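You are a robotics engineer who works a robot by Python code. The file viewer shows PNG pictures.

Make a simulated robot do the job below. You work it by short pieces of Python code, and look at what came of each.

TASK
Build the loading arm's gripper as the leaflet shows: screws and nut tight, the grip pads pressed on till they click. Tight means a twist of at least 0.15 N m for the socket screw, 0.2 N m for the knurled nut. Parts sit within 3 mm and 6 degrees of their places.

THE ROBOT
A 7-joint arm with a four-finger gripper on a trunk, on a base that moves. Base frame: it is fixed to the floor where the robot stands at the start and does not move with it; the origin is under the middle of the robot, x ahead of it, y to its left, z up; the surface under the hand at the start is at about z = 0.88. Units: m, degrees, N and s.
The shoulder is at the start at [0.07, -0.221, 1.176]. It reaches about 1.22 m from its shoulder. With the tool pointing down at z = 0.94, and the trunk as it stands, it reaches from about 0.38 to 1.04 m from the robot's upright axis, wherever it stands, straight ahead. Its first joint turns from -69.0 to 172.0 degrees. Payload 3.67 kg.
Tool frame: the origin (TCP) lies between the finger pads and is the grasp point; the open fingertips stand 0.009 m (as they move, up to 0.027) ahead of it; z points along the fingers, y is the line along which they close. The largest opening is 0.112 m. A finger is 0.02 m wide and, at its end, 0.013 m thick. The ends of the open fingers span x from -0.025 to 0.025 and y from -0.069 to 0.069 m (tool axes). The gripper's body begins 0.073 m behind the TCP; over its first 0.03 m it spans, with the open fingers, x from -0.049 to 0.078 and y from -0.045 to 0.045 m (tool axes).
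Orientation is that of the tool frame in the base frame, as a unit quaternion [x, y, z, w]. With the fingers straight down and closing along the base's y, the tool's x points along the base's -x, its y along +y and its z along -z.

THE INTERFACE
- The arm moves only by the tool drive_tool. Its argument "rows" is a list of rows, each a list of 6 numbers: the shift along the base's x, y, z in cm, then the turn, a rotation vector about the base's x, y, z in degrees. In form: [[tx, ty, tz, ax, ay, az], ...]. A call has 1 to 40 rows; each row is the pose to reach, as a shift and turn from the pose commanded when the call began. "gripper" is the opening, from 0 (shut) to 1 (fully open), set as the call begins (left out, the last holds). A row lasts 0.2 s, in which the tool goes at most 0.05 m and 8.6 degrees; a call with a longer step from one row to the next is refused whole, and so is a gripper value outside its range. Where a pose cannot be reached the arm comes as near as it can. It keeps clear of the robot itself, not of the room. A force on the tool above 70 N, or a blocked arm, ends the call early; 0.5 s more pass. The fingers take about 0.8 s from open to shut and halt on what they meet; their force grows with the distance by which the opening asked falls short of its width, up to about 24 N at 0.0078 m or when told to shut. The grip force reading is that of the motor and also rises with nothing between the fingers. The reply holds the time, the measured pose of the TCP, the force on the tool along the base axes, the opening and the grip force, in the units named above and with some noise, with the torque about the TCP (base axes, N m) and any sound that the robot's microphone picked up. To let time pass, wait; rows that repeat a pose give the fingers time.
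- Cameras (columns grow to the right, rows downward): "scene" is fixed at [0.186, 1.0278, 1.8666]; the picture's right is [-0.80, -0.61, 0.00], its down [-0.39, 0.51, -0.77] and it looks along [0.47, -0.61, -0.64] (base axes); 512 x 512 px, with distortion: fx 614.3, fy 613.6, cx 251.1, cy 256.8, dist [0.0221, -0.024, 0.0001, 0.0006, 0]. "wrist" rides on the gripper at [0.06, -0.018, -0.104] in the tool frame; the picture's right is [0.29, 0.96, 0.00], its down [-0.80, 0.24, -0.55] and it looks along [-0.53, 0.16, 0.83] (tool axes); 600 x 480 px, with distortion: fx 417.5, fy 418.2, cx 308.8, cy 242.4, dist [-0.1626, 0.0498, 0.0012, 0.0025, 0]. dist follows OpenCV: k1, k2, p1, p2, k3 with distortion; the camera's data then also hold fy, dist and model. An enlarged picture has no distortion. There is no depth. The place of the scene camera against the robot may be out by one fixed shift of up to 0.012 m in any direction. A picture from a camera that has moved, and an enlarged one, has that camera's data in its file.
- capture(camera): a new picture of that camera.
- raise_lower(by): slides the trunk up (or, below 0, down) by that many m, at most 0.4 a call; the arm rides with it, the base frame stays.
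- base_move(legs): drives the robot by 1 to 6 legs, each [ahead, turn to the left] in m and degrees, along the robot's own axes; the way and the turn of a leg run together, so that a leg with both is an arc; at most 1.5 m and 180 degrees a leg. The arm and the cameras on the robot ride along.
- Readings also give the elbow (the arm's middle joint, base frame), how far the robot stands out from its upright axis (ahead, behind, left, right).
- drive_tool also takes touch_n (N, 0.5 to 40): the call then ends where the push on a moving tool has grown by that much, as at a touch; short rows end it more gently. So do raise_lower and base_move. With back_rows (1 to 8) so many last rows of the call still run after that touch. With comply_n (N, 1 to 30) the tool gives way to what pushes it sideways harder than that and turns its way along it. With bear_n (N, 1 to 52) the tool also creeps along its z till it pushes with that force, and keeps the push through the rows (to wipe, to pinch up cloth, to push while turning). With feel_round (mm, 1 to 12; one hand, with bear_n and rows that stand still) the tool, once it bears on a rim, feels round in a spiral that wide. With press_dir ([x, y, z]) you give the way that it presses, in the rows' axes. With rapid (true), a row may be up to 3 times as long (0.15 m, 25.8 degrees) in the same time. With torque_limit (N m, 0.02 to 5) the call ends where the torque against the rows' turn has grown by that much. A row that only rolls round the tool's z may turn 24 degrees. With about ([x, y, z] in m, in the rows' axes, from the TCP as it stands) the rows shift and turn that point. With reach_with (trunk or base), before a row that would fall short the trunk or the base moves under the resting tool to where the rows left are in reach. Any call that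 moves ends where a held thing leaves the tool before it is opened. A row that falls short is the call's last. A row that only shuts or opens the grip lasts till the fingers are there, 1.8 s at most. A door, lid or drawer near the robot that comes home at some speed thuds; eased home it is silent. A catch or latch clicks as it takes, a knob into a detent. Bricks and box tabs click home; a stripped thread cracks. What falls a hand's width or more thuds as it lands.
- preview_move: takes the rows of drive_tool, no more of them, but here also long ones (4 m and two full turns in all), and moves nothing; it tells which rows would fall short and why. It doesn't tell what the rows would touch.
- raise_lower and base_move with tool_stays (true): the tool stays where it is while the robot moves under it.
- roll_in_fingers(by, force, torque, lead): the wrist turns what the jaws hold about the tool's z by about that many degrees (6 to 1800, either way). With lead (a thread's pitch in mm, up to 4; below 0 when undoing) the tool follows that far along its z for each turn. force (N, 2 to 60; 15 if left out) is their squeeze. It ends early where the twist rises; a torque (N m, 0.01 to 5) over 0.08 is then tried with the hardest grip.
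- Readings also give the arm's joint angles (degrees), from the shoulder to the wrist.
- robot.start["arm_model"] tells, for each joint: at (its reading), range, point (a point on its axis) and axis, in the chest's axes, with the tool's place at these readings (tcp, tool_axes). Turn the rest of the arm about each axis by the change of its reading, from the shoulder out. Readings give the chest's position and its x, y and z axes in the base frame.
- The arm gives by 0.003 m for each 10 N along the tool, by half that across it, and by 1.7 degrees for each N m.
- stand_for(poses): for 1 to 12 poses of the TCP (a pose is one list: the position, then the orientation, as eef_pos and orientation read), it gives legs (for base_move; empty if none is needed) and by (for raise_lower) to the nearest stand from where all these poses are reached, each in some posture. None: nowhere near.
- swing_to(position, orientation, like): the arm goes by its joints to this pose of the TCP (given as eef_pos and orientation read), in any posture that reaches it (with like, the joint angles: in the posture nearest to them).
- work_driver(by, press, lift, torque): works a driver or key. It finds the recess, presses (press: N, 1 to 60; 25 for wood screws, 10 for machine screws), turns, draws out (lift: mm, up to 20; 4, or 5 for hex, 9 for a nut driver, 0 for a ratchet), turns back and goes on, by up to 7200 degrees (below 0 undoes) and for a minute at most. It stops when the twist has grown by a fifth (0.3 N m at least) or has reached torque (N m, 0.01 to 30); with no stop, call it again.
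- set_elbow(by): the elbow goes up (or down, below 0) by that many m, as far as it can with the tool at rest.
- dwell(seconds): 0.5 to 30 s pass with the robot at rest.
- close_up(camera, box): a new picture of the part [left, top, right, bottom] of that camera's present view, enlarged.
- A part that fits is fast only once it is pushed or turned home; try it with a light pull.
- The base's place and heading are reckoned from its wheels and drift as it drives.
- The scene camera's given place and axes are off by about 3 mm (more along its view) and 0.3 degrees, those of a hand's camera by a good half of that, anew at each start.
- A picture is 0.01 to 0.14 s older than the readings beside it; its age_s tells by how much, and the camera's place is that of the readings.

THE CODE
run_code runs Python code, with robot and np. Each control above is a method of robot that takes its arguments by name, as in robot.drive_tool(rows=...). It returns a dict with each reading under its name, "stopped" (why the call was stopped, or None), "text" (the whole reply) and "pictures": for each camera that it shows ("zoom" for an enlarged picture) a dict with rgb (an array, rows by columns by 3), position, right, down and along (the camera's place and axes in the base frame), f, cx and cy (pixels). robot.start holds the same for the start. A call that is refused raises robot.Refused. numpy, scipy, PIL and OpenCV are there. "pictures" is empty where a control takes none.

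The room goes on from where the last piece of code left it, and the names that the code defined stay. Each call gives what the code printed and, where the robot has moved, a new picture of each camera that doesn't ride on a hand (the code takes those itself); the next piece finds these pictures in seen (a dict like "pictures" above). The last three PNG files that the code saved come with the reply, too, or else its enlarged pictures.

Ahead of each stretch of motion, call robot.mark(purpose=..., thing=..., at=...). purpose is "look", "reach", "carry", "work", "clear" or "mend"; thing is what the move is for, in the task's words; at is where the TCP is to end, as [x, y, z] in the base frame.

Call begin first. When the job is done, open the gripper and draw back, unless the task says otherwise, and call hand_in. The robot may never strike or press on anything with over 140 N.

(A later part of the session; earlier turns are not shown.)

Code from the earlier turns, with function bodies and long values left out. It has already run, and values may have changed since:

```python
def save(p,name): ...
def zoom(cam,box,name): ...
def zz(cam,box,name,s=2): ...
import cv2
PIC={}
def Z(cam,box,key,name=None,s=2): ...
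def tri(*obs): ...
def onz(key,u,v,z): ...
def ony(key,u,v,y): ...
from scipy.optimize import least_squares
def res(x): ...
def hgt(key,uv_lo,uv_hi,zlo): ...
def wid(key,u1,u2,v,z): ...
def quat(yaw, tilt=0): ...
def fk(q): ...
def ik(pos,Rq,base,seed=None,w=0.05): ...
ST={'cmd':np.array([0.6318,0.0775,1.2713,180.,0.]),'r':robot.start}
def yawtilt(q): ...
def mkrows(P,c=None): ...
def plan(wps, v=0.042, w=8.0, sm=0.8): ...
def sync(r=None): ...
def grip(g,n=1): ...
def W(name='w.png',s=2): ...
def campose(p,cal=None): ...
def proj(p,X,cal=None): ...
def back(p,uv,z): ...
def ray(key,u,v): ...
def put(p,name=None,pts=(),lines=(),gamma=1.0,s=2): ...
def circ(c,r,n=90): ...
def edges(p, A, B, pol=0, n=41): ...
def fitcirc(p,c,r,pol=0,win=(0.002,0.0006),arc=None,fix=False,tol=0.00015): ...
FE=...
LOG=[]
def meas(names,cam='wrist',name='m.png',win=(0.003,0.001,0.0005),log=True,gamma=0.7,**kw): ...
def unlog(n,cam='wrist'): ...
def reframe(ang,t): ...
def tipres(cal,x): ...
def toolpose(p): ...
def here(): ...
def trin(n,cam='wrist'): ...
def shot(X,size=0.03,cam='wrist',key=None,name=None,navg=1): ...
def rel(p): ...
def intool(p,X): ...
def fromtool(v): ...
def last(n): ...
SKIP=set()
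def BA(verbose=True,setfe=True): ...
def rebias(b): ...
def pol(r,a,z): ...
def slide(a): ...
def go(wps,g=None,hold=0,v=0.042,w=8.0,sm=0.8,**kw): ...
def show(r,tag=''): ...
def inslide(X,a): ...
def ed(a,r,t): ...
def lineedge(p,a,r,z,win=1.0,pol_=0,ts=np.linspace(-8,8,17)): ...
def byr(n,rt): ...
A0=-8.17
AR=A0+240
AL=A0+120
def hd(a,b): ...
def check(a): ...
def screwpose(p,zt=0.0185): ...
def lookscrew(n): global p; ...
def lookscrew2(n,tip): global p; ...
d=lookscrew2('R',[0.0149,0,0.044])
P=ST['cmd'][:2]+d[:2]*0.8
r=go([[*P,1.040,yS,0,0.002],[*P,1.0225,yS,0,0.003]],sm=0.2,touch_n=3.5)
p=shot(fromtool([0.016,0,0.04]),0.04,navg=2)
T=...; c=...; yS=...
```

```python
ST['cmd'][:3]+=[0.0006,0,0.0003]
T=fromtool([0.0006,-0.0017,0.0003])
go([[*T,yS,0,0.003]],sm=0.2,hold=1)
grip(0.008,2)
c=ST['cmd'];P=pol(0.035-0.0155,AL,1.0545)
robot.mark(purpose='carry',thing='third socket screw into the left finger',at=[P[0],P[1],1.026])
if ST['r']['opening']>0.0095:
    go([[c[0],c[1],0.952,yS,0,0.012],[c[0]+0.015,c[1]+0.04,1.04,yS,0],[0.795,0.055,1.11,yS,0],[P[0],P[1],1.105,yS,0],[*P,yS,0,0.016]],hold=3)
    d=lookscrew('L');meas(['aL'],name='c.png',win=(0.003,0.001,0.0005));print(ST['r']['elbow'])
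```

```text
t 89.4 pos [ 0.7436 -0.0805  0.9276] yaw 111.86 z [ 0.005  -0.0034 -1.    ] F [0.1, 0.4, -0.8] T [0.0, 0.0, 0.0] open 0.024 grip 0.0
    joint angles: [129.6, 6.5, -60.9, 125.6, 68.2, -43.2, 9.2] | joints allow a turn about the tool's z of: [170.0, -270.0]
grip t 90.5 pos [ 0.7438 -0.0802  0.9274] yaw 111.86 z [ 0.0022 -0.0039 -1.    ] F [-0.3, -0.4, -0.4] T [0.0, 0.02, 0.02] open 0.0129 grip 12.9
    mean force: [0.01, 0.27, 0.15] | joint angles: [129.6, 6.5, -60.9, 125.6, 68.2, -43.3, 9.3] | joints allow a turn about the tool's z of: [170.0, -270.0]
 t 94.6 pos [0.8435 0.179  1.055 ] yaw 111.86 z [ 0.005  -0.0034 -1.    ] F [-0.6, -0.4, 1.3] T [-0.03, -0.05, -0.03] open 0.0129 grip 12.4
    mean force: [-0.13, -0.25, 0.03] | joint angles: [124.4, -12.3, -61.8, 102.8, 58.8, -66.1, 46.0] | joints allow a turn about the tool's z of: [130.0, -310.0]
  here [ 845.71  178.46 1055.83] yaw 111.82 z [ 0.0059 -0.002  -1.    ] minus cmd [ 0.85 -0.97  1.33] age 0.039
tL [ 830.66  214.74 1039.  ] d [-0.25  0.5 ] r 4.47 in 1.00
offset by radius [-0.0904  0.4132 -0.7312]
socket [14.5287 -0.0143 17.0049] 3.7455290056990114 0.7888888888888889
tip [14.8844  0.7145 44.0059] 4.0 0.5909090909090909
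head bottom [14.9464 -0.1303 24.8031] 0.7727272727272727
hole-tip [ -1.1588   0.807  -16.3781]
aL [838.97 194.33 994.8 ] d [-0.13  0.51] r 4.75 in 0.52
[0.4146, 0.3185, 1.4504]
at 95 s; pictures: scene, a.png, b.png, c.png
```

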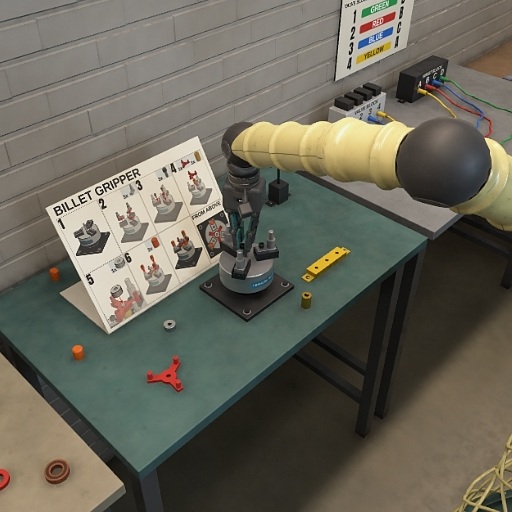

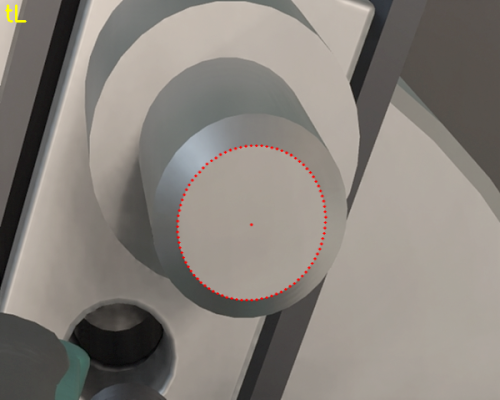

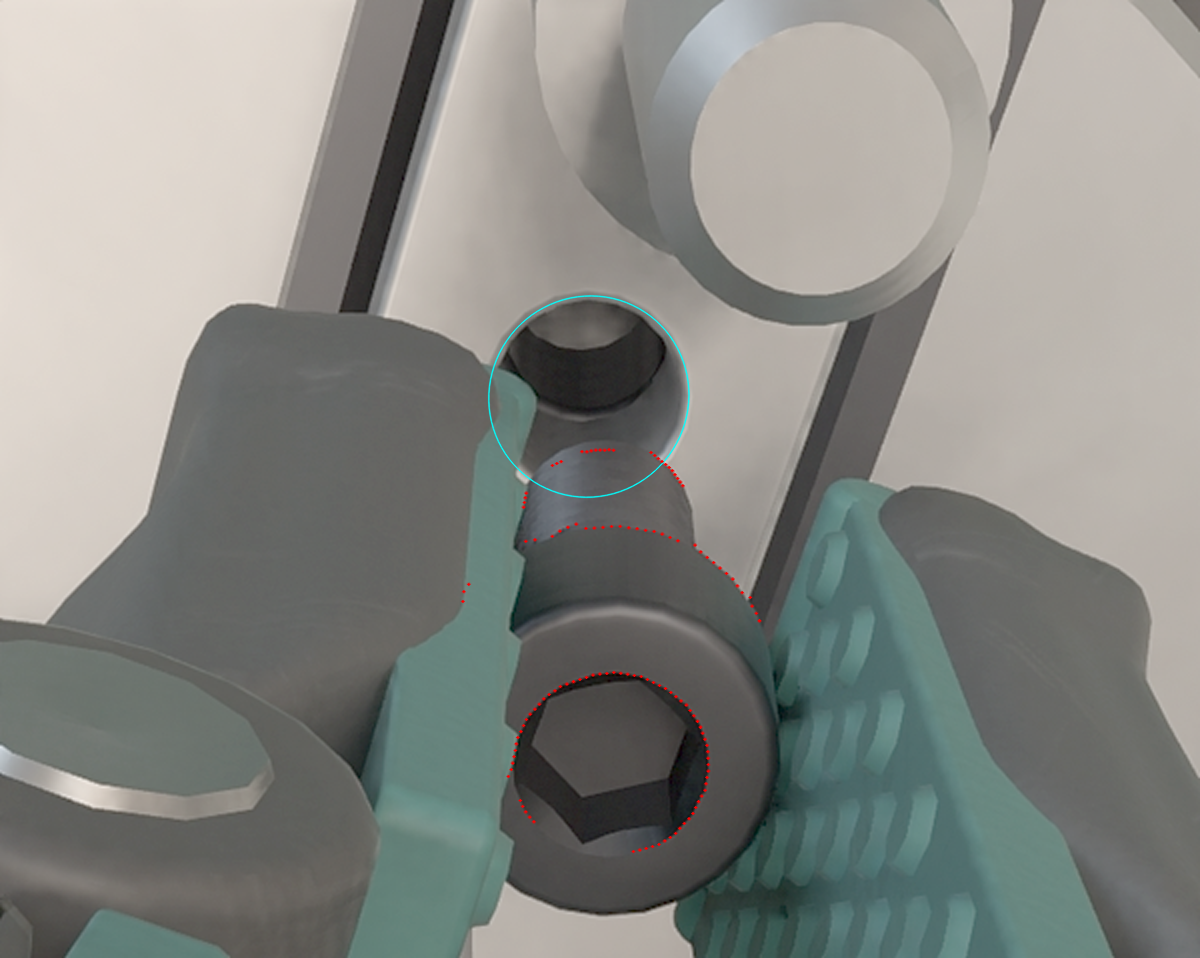

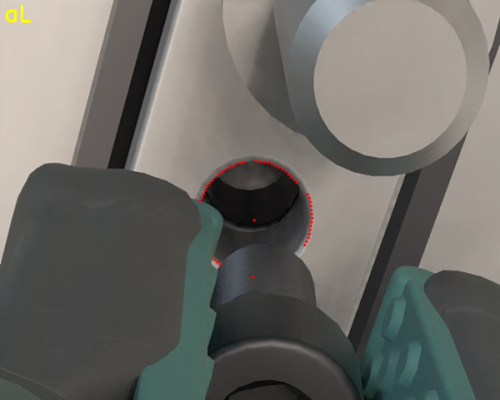

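```python
P=ST['cmd'][:2]+[-0.0005,0.0004]
r=go([[*P,1.052,yS,0,0.003],[*P,1.0415,yS,0,0.005]],sm=0.3,touch_n=5,hold=2)
d=lookscrew2('L',[0.01535,0.0003,0.044])
if np.linalg.norm(d[:2])<0.0015 and not r['stopped']:
    P=ST['cmd'][:2]+d[:2]*0.8
    r=go([[*P,1.040,yS,0,0.002],[*P,1.0225,yS,0,0.003]],sm=0.2,touch_n=3.5)
    here();p=shot(fromtool([0.016,0,0.04]),0.04,navg=2);put(p,'c.png',gamma=0.5)
# key, from the first scene picture
H=onz('s_key',610,521,0.935);print('holder',hgt('s_key',(610,782),(615,586),0.8792),H)
for uv in [(490,522),(615,586),(731,519),(607,457)]: print(onz('s_key',*uv,0.935))
print(hgt('s_key',(607,521),(609,280),0.935),hgt('s_key',(607,521),(610,192),0.935))
```

```text
t 96.0 pos [0.8431 0.1783 1.0397] yaw 111.86 z [ 0.0022 -0.0039 -1.    ] F [-0.9, 0.8, -0.6] T [0.02, 0.0, 0.0] open 0.0129 grip 12.7
    mean force: [0.22, -0.33, -0.02] | joint angles: [123.4, -12.2, -61.4, 103.3, 60.0, -65.3, 45.4] | joints allow a turn about the tool's z of: [130.0, -310.0]
  here [ 844.53  178.37 1040.77] yaw 111.92 z [ 0.0063 -0.0025 -1.    ] minus cmd [ 0.17 -1.46 -0.73] age 0.043
tL [ 831.53  214.61 1039.  ] d [0.61 0.37] r 4.53 in 1.00
offset by radius [0.421  0.4673 0.7459]
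hole-tip [ 0.4596  0.2033 -1.9034]
 t 98.2 pos [0.844  0.1799 1.0237] yaw 111.86 z [ 0.0022 -0.0039 -1.    ] F [-1.7, 0.0, -1.5] T [0.03, 0.04, 0.0] open 0.0129 grip 12.9
    joint angles: [122.7, -11.7, -60.3, 103.3, 60.7, -64.0, 45.2] | joints allow a turn about the tool's z of: [130.0, -310.0] | stopped in row 8: the force on the tool changed by as much as was asked; the commanded pose now lies on the row's line, as far along as the tool got
  here [ 845.13  181.01 1024.66] yaw 111.92 z [ 0.0053 -0.0031 -1.    ] minus cmd [0.41 1.01 0.98] age 0.016
holder (array([ 0.9866, -0.1722,  0.8792]), np.float64(0.05422997214122194)) [ 1.0019 -0.1919  0.935 ]
[ 1.0241 -0.1751  0.935 ]
[ 0.9857 -0.1699  0.935 ]
[ 0.9798 -0.2091  0.935 ]
[ 1.018  -0.2143  0.935 ]
(array([ 1.0025, -0.1915,  0.935 ]), np.float64(0.06403257386905126)) (array([ 1.0025, -0.1915,  0.935 ]), np.float64(0.08666389310859612))
at 98 s; pictures: scene, a.png, b.png, c.png
```

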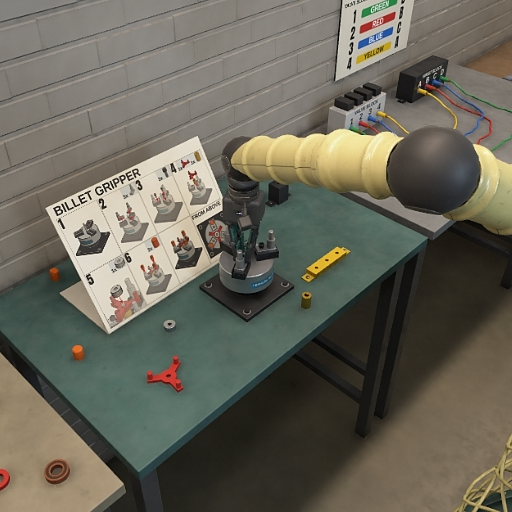

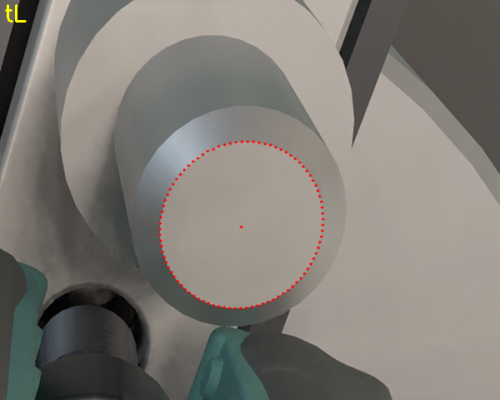

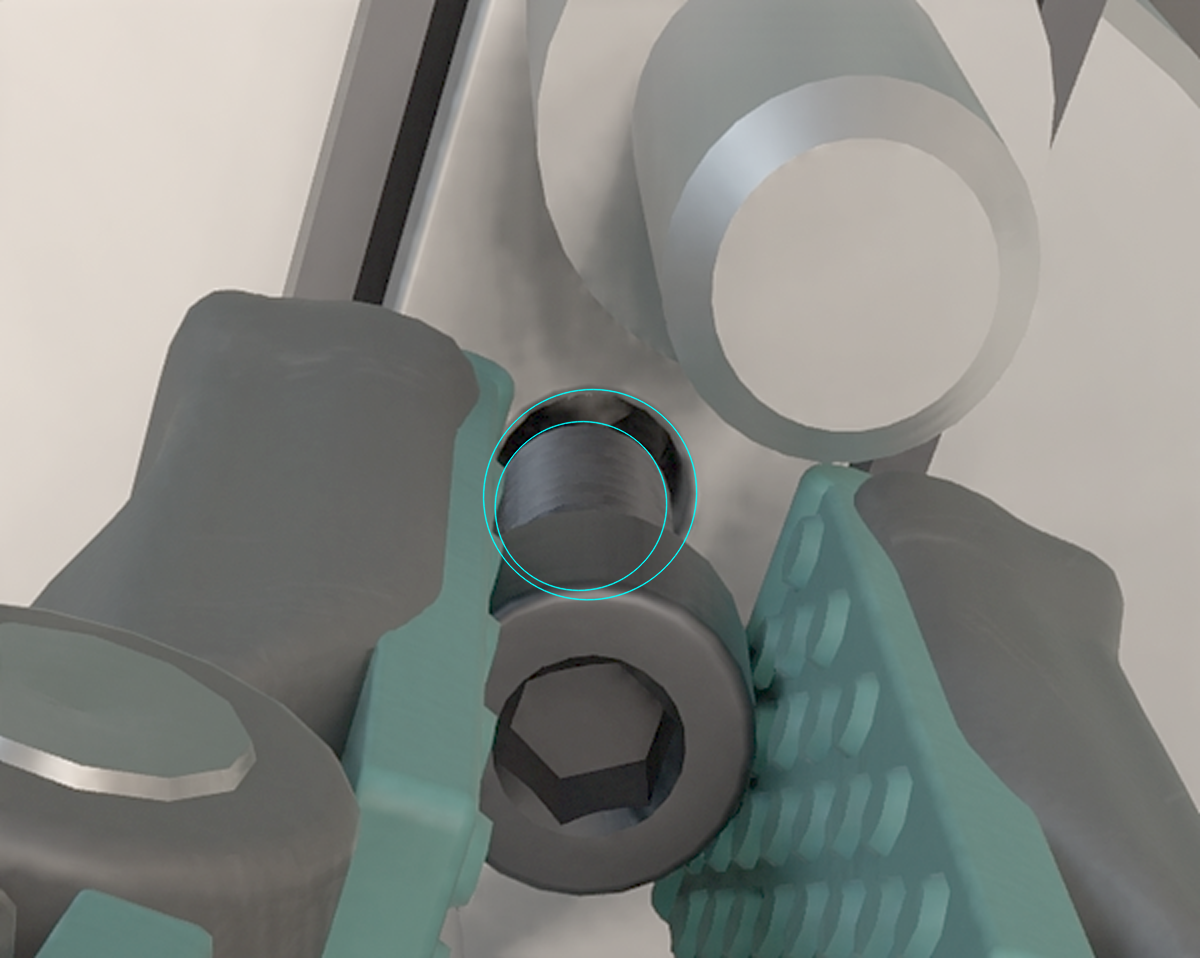

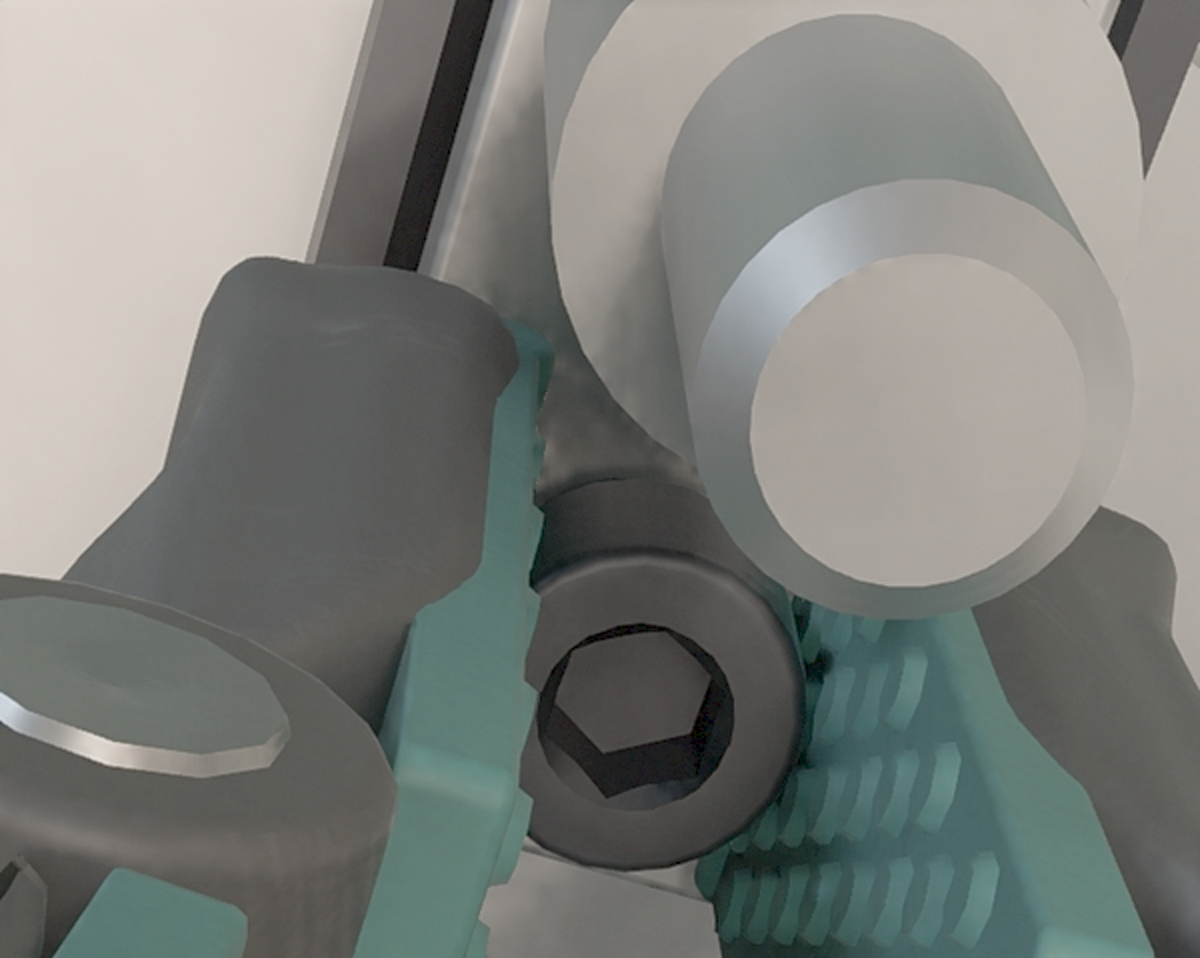

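```python
robot.mark(purpose='clear',thing='third socket screw',at=[0.845,0.18,1.09])
grip(0.026)
c=ST['cmd'];K=np.array([1.0022,-0.1917]);yK=261.7
robot.mark(purpose='reach',thing='T-handle hex key',at=[K[0],K[1],1.022])
go([[c[0],c[1],1.10,c[3],0,0.02],[K[0]-0.008,K[1]+0.02,1.11,yK-5,0],[*K,1.078,yK,0]],hold=3)
here();W('a.png');print(ST['r']['elbow'])
def box(c,yaw,L,Wd,z0,z1):
    P=[np.r_[c[:2]+ed(yaw,a*L/2,b*Wd/2),0] for a,b in((1,1),(1,-1),(-1,-1),(-1,1),(1,1))]
    return [np.array(P)+[0,0,z0],np.array(P)+[0,0,z1]]
LK=box(K,yK,80,18,1.004,1.022)+[np.array([[*K,0.885],[*K,1.022]])]+box(H,yK,39.4,39.4,0.88,0.935)
put(PIC['s_key'],'b.png',lines=LK)
pk=shot([*K,1.01],0.12);put(pk,'c.png',lines=LK,gamma=0.7);
```

```text
grip t 99.0 pos [0.8444 0.1784 1.0245] yaw 111.86 z [ 0.0022 -0.0039 -1.    ] F [0.7, -0.1, 0.7] T [-0.03, 0.0, -0.01] open 0.0259 grip 0.1
    mean force: [-0.54, 0.11, -0.67] | joint angles: [122.7, -11.7, -60.4, 103.3, 60.6, -64.0, 45.1] | joints allow a turn about the tool's z of: [130.0, -310.0]
 t 106.0 pos [ 1.0053 -0.1937  1.0745] yaw 261.65 z [-0.0054  0.0032 -1.    ] F [0.3, -0.2, -0.6] T [-0.04, 0.01, 0.0] open 0.0259 grip 0.0
    mean force: [0.1, 0.26, 0.09] | joint angles: [154.4, 33.9, -55.9, 82.6, 5.3, -56.2, -93.6] | joints allow a turn about the tool's z of: [300.0, -90.0]
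  here [1005.43 -193.08 1076.99] yaw 261.77 z [-0.0053  0.0071 -1.    ] minus cmd [ 3.23 -1.38 -1.01] age 0.042
[0.5924, -0.1099, 1.5389]
at 106 s; pictures: scene, a.png, b.png, c.png
```

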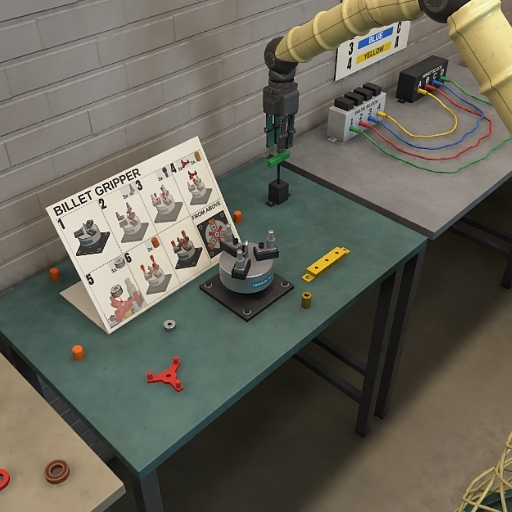

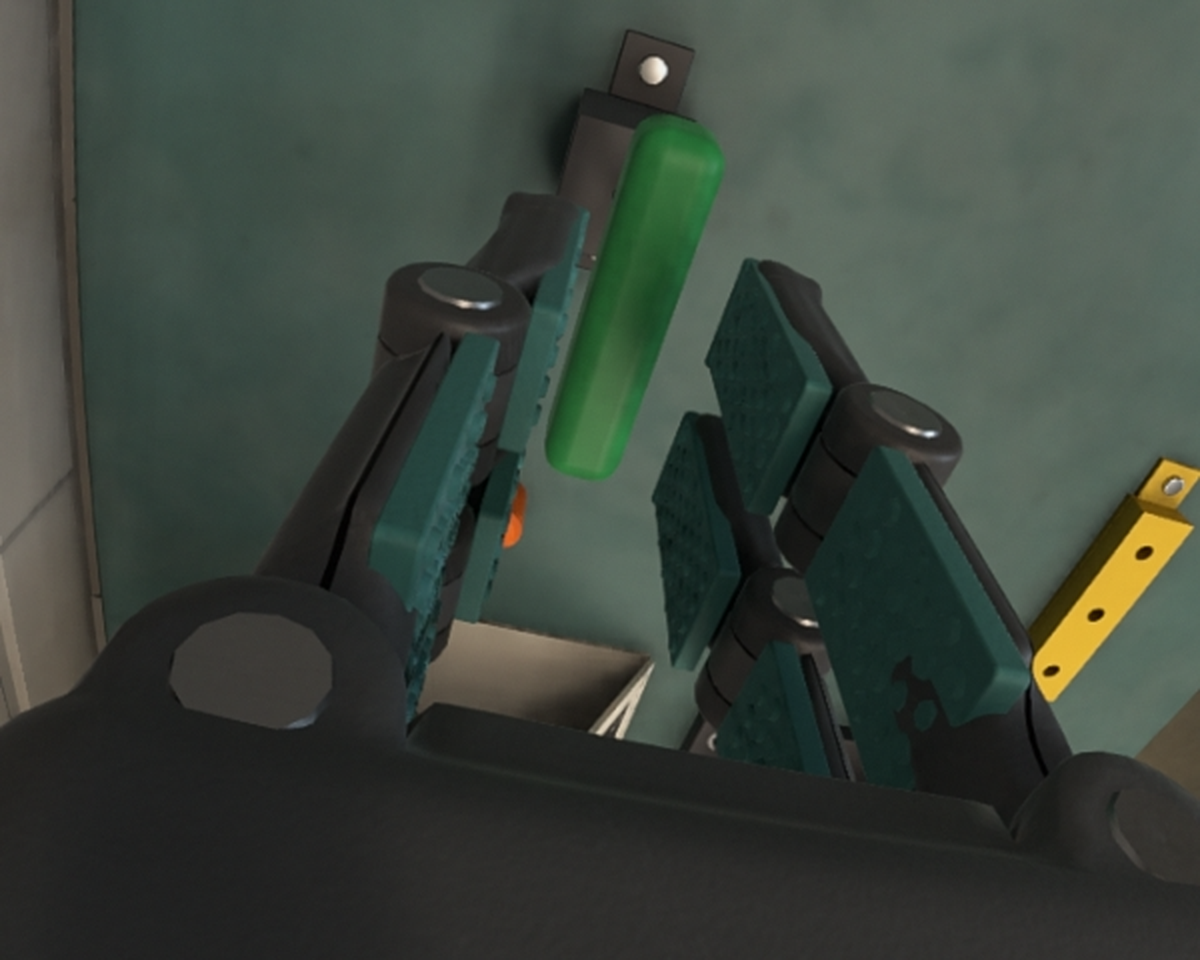

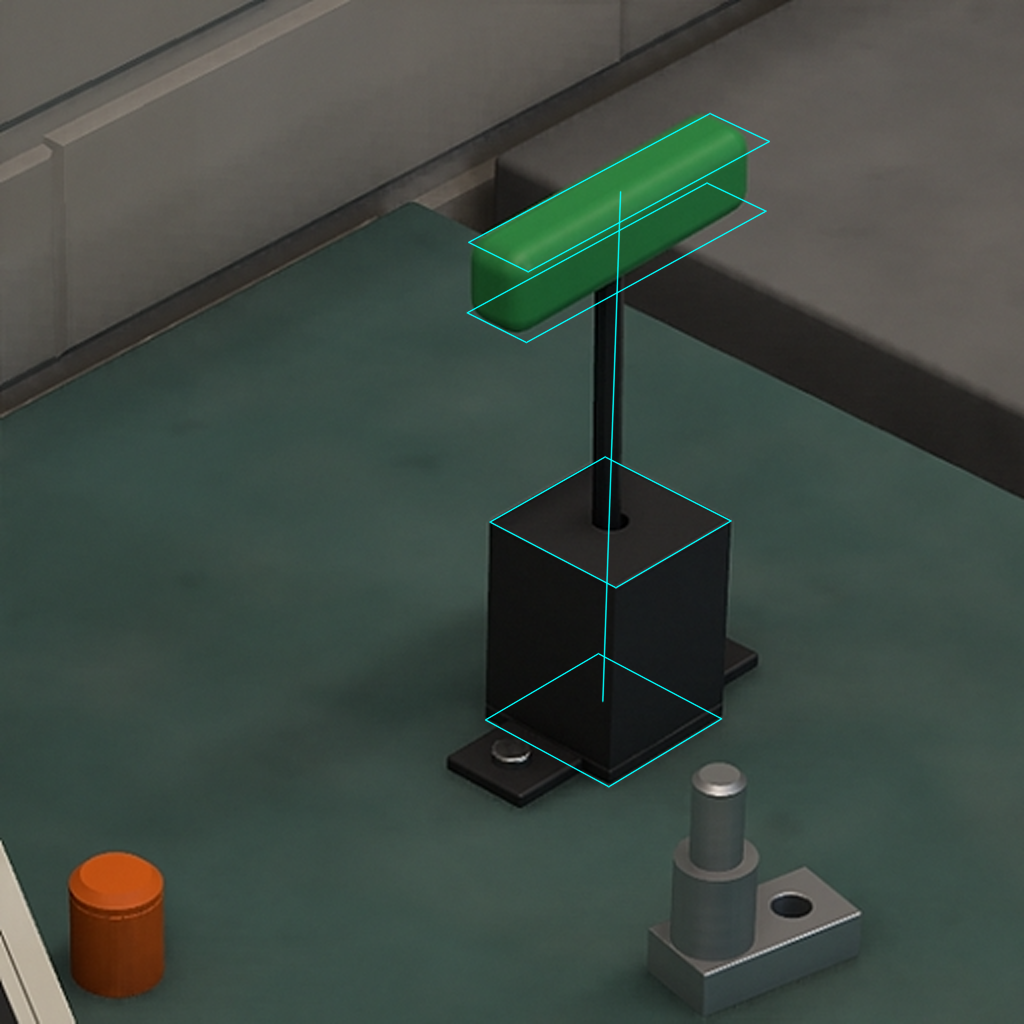

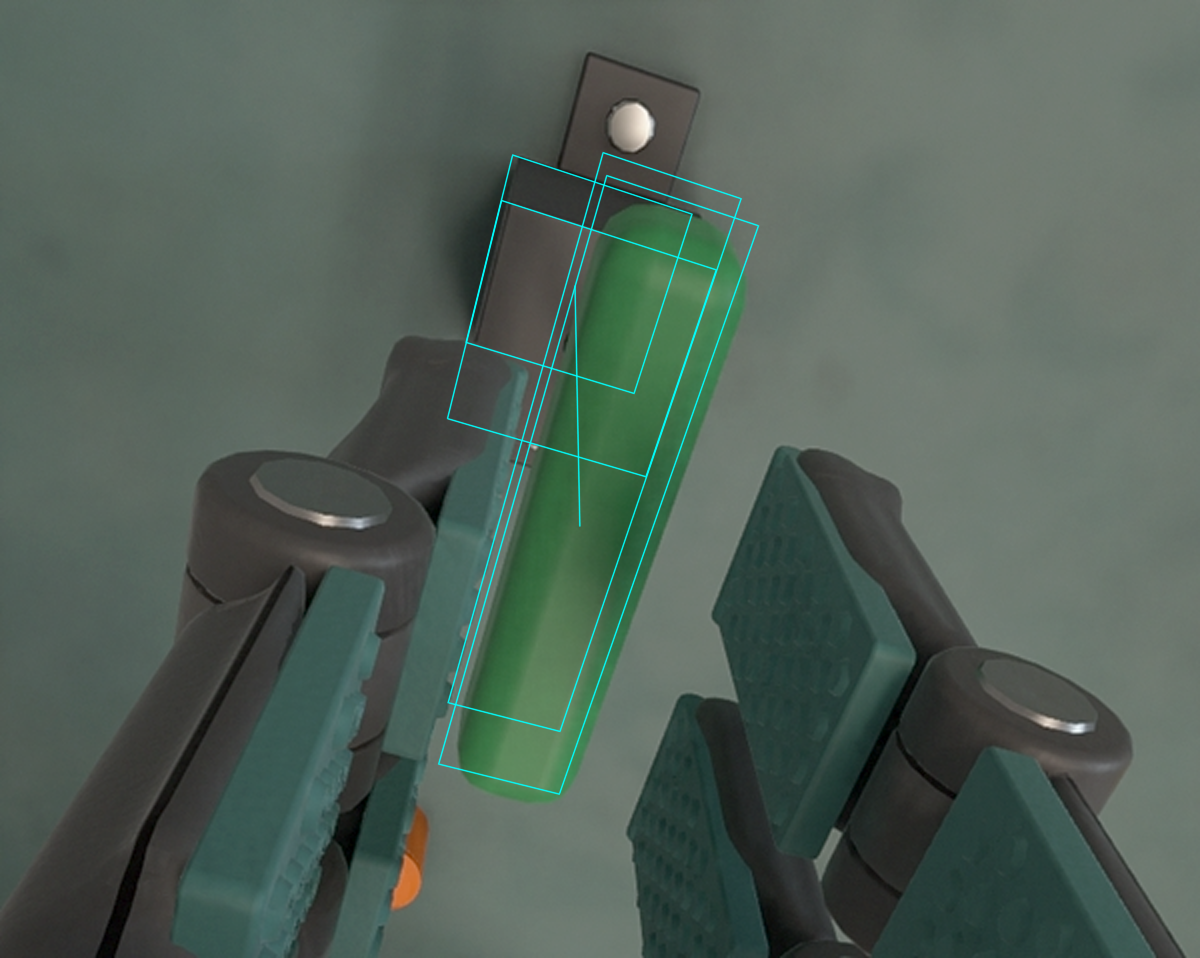

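```python
ps=shot([*K,0.97],0.05,cam='scene',navg=3)
def hullplanes(p,mask,n=36):
    nl,lab,st,_=cv2.connectedComponentsWithStats(mask.astype(np.uint8));m=lab==1+st[1:,4].argmax();ys,xs=np.nonzero(m);P=(np.c_[xs,ys]+0.5)/4-0.5
    c,R=campose(p);out=[]
    for a in np.linspace(0,2*np.pi,n,endpoint=False):
        d=np.array([np.cos(a),np.sin(a)]);h=(P@d).max()+0.1
        N=R@np.r_[d,-(h-d@[p['cx'],p['cy']])/p['f']];out.append(N/np.linalg.norm(N))
    return c,np.array(out)
def gmask(p):
    im=cv2.resize(cv2.GaussianBlur(p['rgb'].astype(np.float32),(0,0),0.7),None,fx=4,fy=4,interpolation=cv2.INTER_LINEAR)
    return (im[...,1]-0.5*(im[...,0]+im[...,2]))/(im.sum(-1)+1)>0.2
c1,N1=hullplanes(ps,gmask(ps),72);c2,N2=hullplanes(pk,gmask(pk),72)
tabs=[((590,53),(39.7,-10)),((700,91),(39.7,10))]
def f(x):
    c=x[:3];off=x[8:11];ax=c-np.r_[H[:2],0.908];ax/=np.linalg.norm(ax);e=np.r_[ed(x[3],1000,0),0];e-=ax*(e@ax);E=np.array([e,np.cross(ax,e),ax])
    o=[]
    for cc,N in((c1,N1),(c2+off,N2)): o+=list((N@(c-cc)+np.abs(N@E.T)@(x[4:7]/2-x[7])+x[7])/0.0003)
    o+=list((proj(pk,np.r_[H[:2]+ed(yK,30.7,0),0.885]-off)[0]-[631/2,126/2])/1.0*[1,0.3])
    o+=list((proj(pk,np.r_[H[:2]+ed(yK,19.7,19.7),0.935]-off)[0]-[510/2,204/2])/1.0)
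    o+=list((off-(pk['tmeas']-pk['tcmd'][:3]))/0.001)
    return np.array(o)
s3=least_squares(f,np.r_[K,1.013,yK,0.08,0.018,0.02,0.005,0,0,0],x_scale=[1e-3]*3+[1]+[1e-3]*7);print(s3.x*1e3,np.sqrt((s3.fun**2).mean()),s3.fun[-7:])
KC=s3.x[:3];ax=KC-np.r_[H[:2],0.908];ax/=np.linalg.norm(ax);print(ax,np.degrees(ax[:2]@ed(yK,1000,0)),np.degrees(ax[:2]@ed(yK,0,1000)))
put(ps,'a.png',gamma=0.6,lines=[np.array([KC-ax*0.128,KC+ax*0.01])]);
```

```text
[  1003.1291   -189.1773   1014.7248 261725.483      78.3765     16.5746     20.8604      5.1032      2.356       0.0277     -2.7266] 0.497994931929352 [ 0.1307  1.2436  1.7819  0.1274 -0.8103  1.7173 -0.4731]
[0.0112 0.0254 0.9996] -1.5302361153181163 0.42378967079710445
at 106 s; pictures: a.png
```

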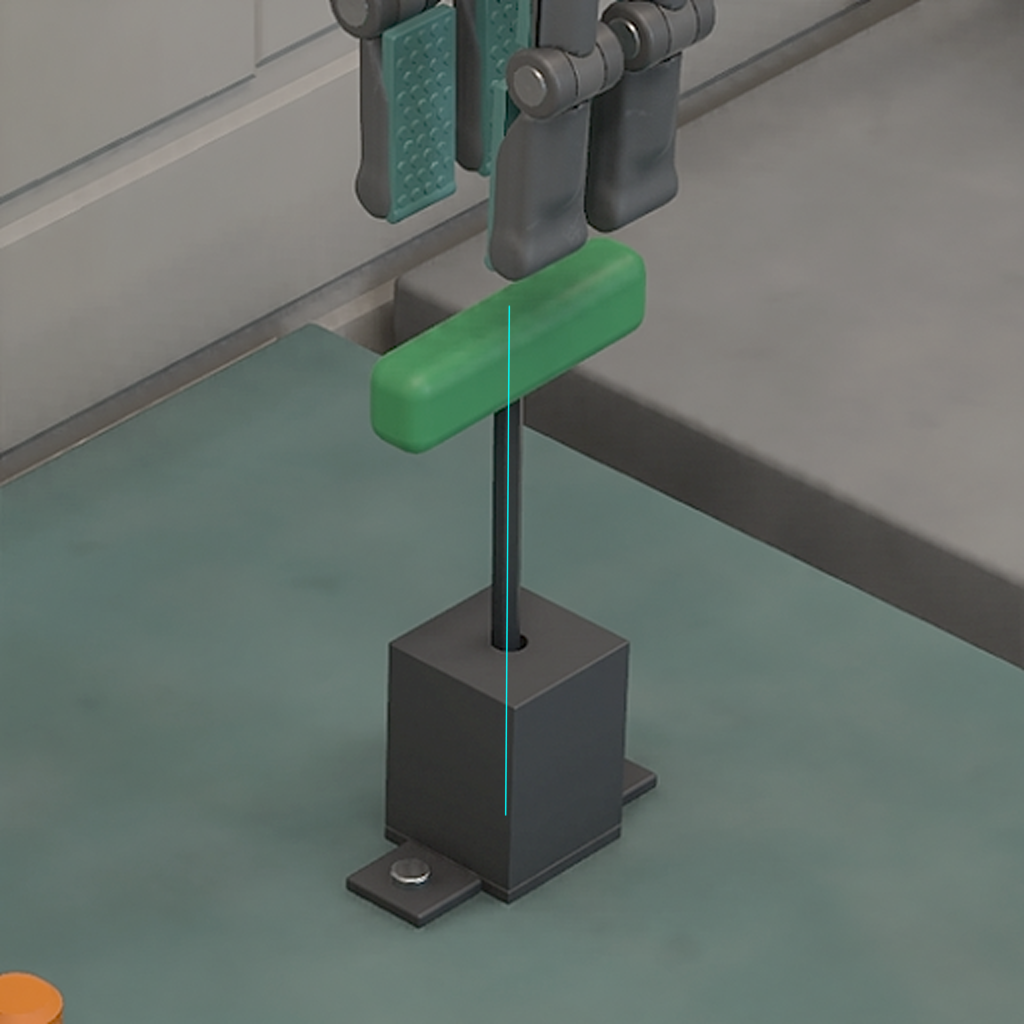

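```python
KD=s3.x[4:8].copy()
T=KC+ax*0.008-[0.0012,0,-0.001]
go([[*T,yK,1.75,0.018]],g=0.034,hold=3)
here()
def keyintool(mask_dirs=None):
    global pk
    pk=shot(fromtool([0,0,0.008]),0.10);c2,N2=hullplanes(pk,gmask(pk),72);t,R=toolpose(pk)
    def f(x):
        e=np.r_[ed(x[3],1000,0),0];e-=ax*(e@ax);E=np.array([e,np.cross(ax,e),ax])
        return (N2@(x[:3]-c2)+np.abs(N2@E.T)@(KD[:3]/2-KD[3])+KD[3])/0.0003
    s=least_squares(f,np.r_[KC,yK],x_scale=[1e-3]*3+[1],loss='soft_l1');print(intool(pk,s.x[:3])*1e3,s.x[3],np.sqrt((s.fun**2).mean()),(s.x[:3]-KC)*1e3,'axis in tool',np.degrees(-ax@R))
    put(pk,'a.png',lines=box(s.x[:3],s.x[3],78.4,16.6,s.x[2]-0.0104,s.x[2]+0.0104));return s.x
kx=keyintool()
```

```text
t 108.9 pos [ 1.0049 -0.1906  1.0215] yaw 261.65 z [-0.0075 -0.025  -0.9997] F [0.1, 0.0, -0.4] T [0.03, 0.0, -0.01] open 0.0337 grip 0.2
    mean force: [-0.12, -0.03, -0.05] | joint angles: [150.6, 35.0, -54.2, 84.6, 5.6, -51.3, -93.2] | joints allow a turn about the tool's z of: [300.0, -100.0]
  here [1005.75 -190.1  1022.81] yaw 261.62 z [-0.0075 -0.024  -0.9997] minus cmd [ 3.73 -1.12 -0.91] age 0.034
[1.0023 1.0492 7.0335] 261.76909982404914 0.38364473177287683 [-2.3412 -0.8188  1.9957] axis in tool [ 0.0025  0.2584 57.2952]
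at 109 s; pictures: scene, a.png
```

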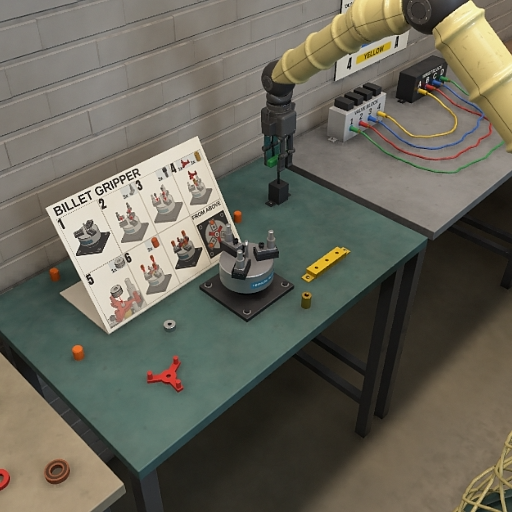

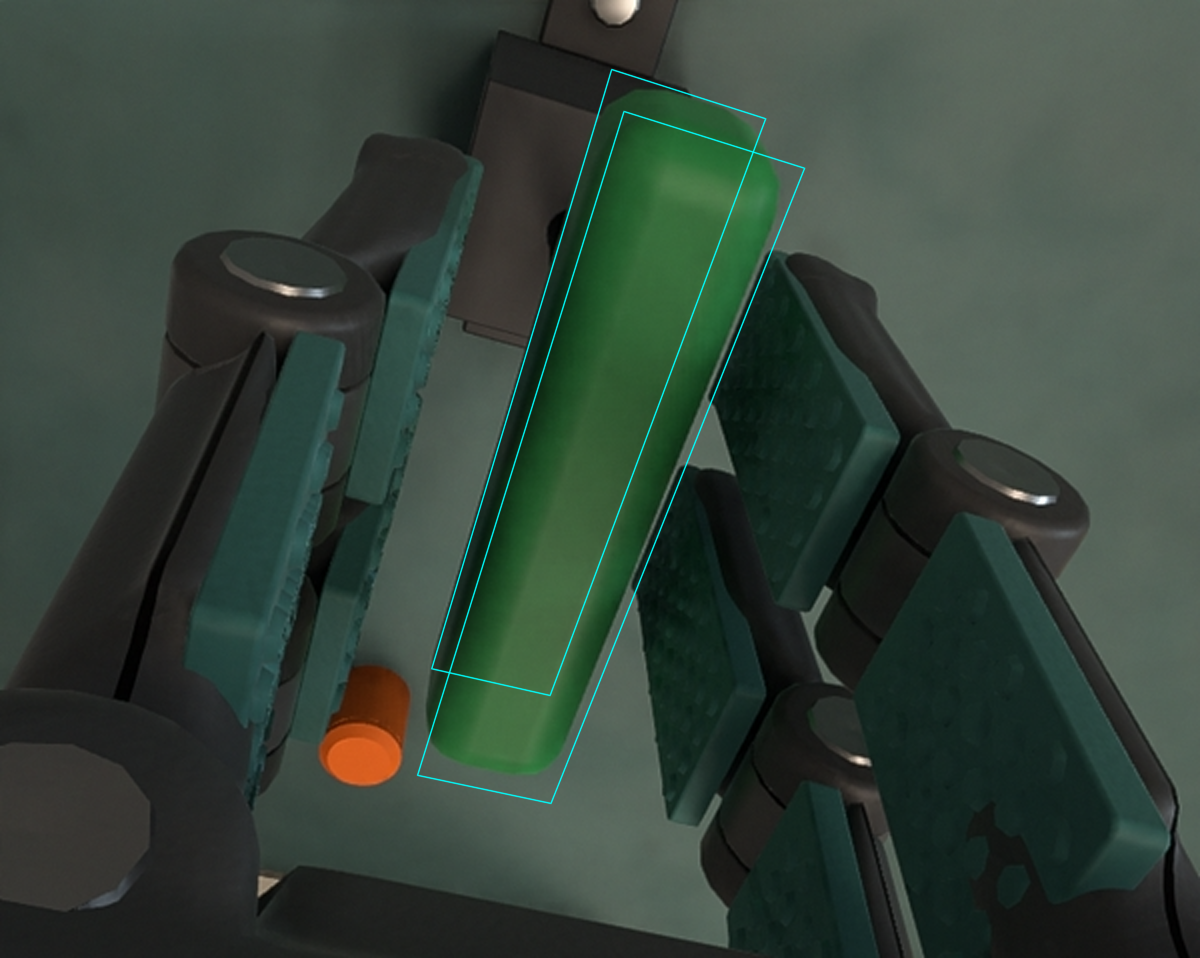

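```python
ST['cmd'][:3]+=[0.0022,-0.0003,-0.0017]
go([[*fromtool([0.0004,0.0011,0]),yK,1.75,0.003]],sm=0.2,hold=1)
grip(0.0);t,R=here();KHOME=(ST['cmd'].copy(),t,R,np.array(ST['r']['eef_pos']))
put(shot([*K,0.97],0.05,cam='scene',key='keyhome',navg=2),'a.png',gamma=0.6)
c=ST['cmd'];P=pol(0.035,AR,1.166)
robot.mark(purpose='carry',thing='hex key to the right socket screw',at=[P[0],P[1],1.154])
go([[c[0]+0.0003,c[1]+0.0017,c[2]+0.07,yK,1.75,0.018],[c[0]-0.04,c[1]+0.06,1.16,yK,0],[P[0]+0.02,P[1]-0.035,1.205,yK,0],[P[0],P[1],1.2,yK,0],[*P,yK,0,0.015]],hold=3)
here();ps=shot(pol(0.03,AR,1.03),0.05,cam='scene',navg=3);put(ps,'b.png',gamma=0.6,lines=[np.array([fromtool([0,0,0.02]),fromtool([0,0,0.14])])])
p=shot(fromtool([0,0,0.145]),0.05,navg=3);put(p,'c.png',gamma=0.6,lines=[circ(fromtool([0,0,0.14]),0.0033)]);
```

```text
t 110.9 pos [ 0.998  -0.1876  1.0283] yaw 261.56 z [-0.0064 -0.0293 -0.9995] F [0.1, 0.4, -0.2] T [-0.03, 0.03, -0.02] open 0.0337 grip 0.0
    joint angles: [151.0, 34.7, -54.4, 85.0, 5.6, -51.4, -93.1] | joints allow a turn about the tool's z of: [300.0, -100.0]
grip t 111.5 pos [ 1.0003 -0.1875  1.0267] yaw 261.57 z [ 0.0012 -0.0228 -0.9997] F [2.6, -1.1, 2.8] T [0.02, -0.28, 0.04] open 0.0177 grip 23.9
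    mean force: [1.78, 0.7, 3.04] | joint angles: [150.9, 35.3, -54.3, 84.4, 5.6, -51.2, -93.3] | joints allow a turn about the tool's z of: [300.0, -100.0]
  here [1000.65 -186.96 1028.58] yaw 261.72 z [ 0.0002 -0.0216 -0.9998] minus cmd [-2.42  2.55  6.55] age 0.029
 t 117.0 pos [0.8273 0.1337 1.1681] yaw 261.56 z [-0.0041  0.0017 -1.    ] F [0.4, -0.3, -0.5] T [0.0, -0.03, 0.0] open 0.0177 grip 23.9
    mean force: [0.18, 0.12, -0.61] | joint angles: [154.7, 3.8, -40.4, 103.2, 16.4, -56.2, -76.4] | joints allow a turn about the tool's z of: [290.0, -130.0]
  here [ 827.77  134.07 1169.97] yaw 261.60 z [-0.0019  0.0025 -1.    ] minus cmd [-2.71  0.26  3.97] age 0.041
at 117 s; pictures: scene, a.png, b.png, c.png
```

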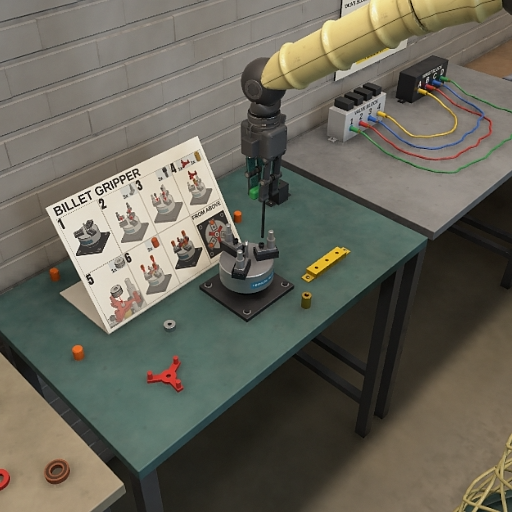

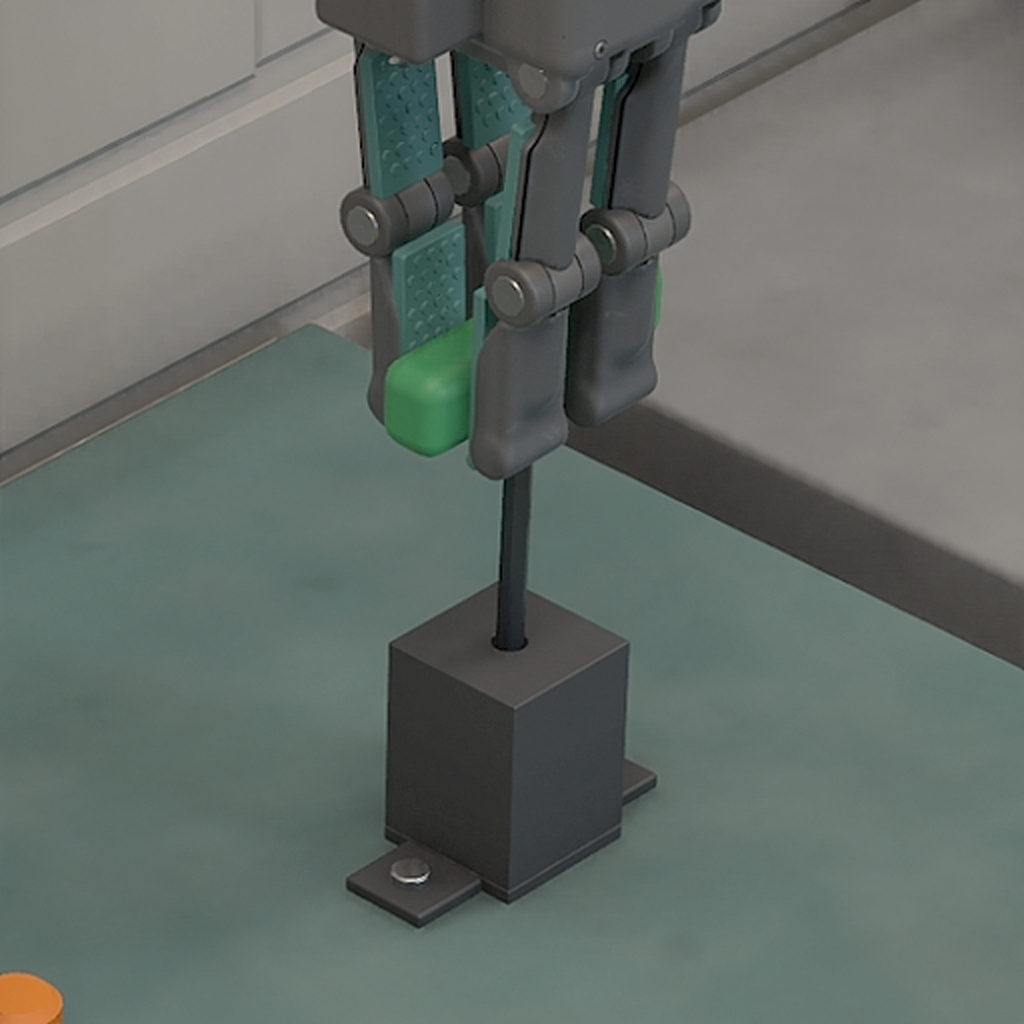

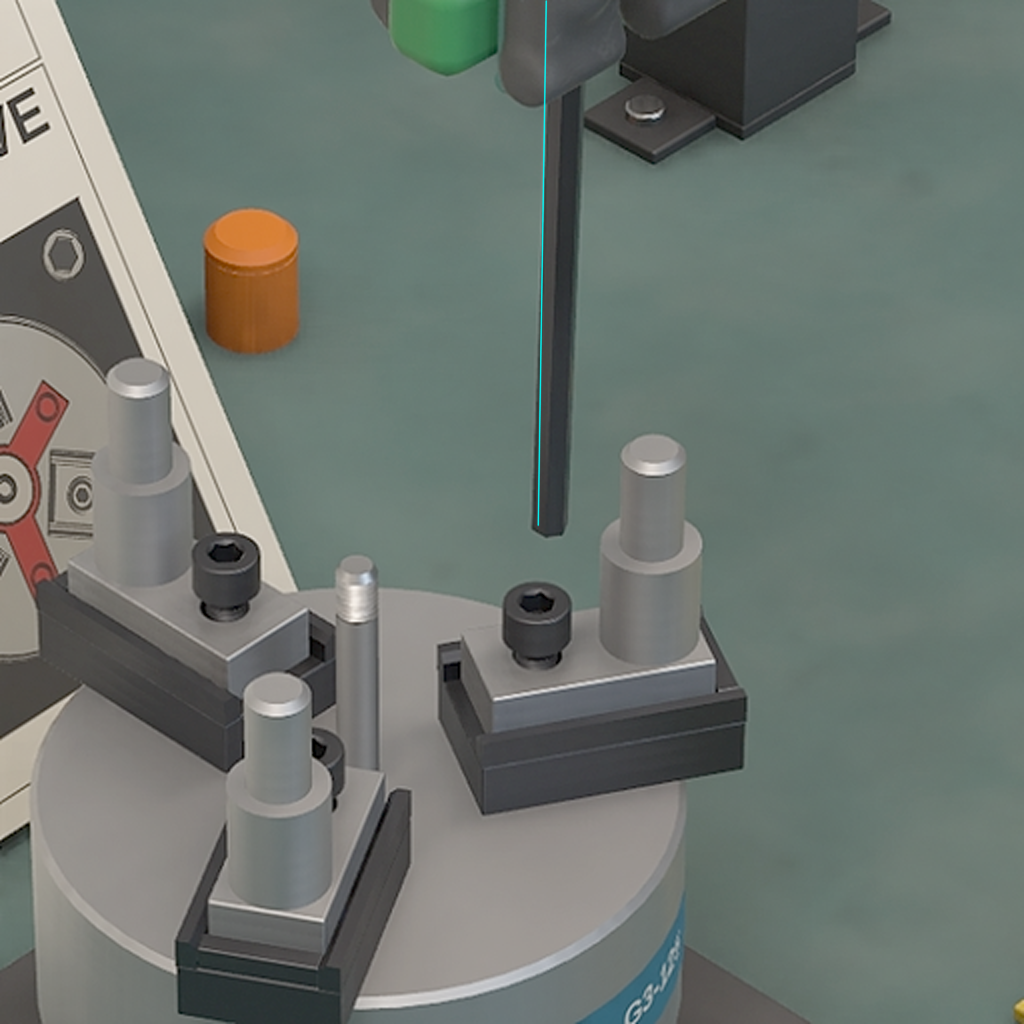

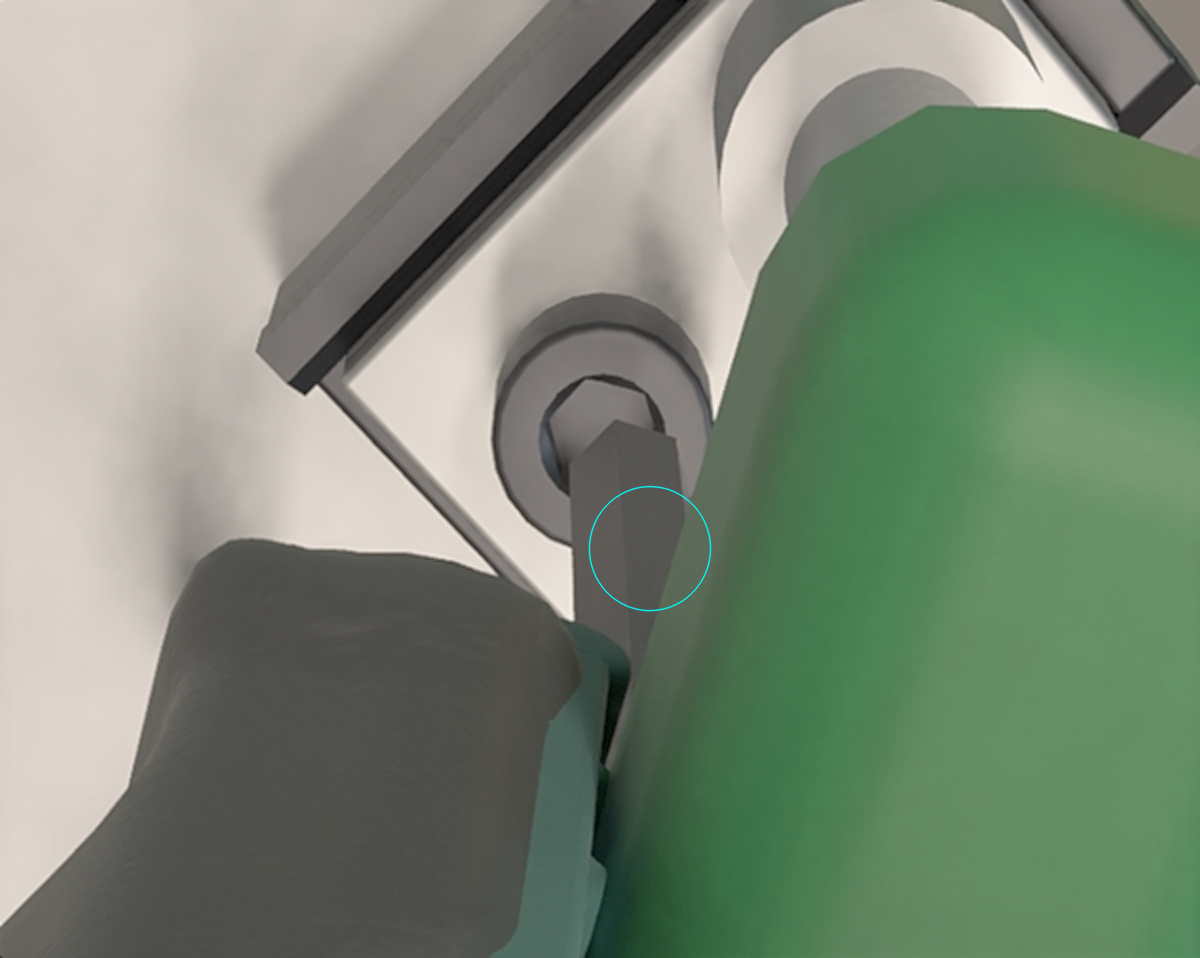

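```python
def zonaxis(p,u,v,xy):
    c,d=ray(p,u,v);t=((np.array(xy[:2])-c[:2])@d[:2])/(d[:2]@d[:2]);return c+d*t
SR=zonaxis(ps,537,602,pol(0.035,AR,0));SF=zonaxis(ps,226,552,pol(0.035,A0,0));print(SR*1e3,SF*1e3)
SKIP|={('tF',61.8),('tF',63.6)}-{('tF',61.8)}
meas(['tF','stud'],name='a.png',win=(0.005,0.002,0.0005));W('b.png')
FE['sR']=[SR,0.0037,1];LOG.append(dict(n='sR',p={k:v for k,v in p.items() if k!='rgb'},uv=np.array([602,437])/2-0.25,r=0.0037,z=SR[2]))
off=p['tmeas']-p['tcmd'][:3];o2=SR-onz(p,602,437,SR[2]-off[2]);print(off*1e3,o2*1e3)
pp={**p,'position':p['position']+o2};tip,e=tri((pp,633,481),(ps,549,524));print(tip*1e3,e,intool(pp,tip)*1e3,(SR-tip)*1e3)
```

```text
[ 830.4185  133.7711 1007.8116] [ 886.5883  156.227  1007.9858]
tF [ 910.61  152.24 1038.98] d [ 1.78 -1.31] r 4.45 in 1.00
stud [ -5341.44 -16302.38   1023.91] d [ -6193.71 -16463.7 ] r 17593.87 in 0.00
[-2.9462  0.0739  3.0365] [-2.8344  0.4344  3.0365]
[ 829.097   131.7878 1025.5954] [0.207 0.207] [  2.3968  -2.1445 143.4335] [  1.3215   1.9834 -17.7838]
at 117 s; pictures: a.png, b.png
```

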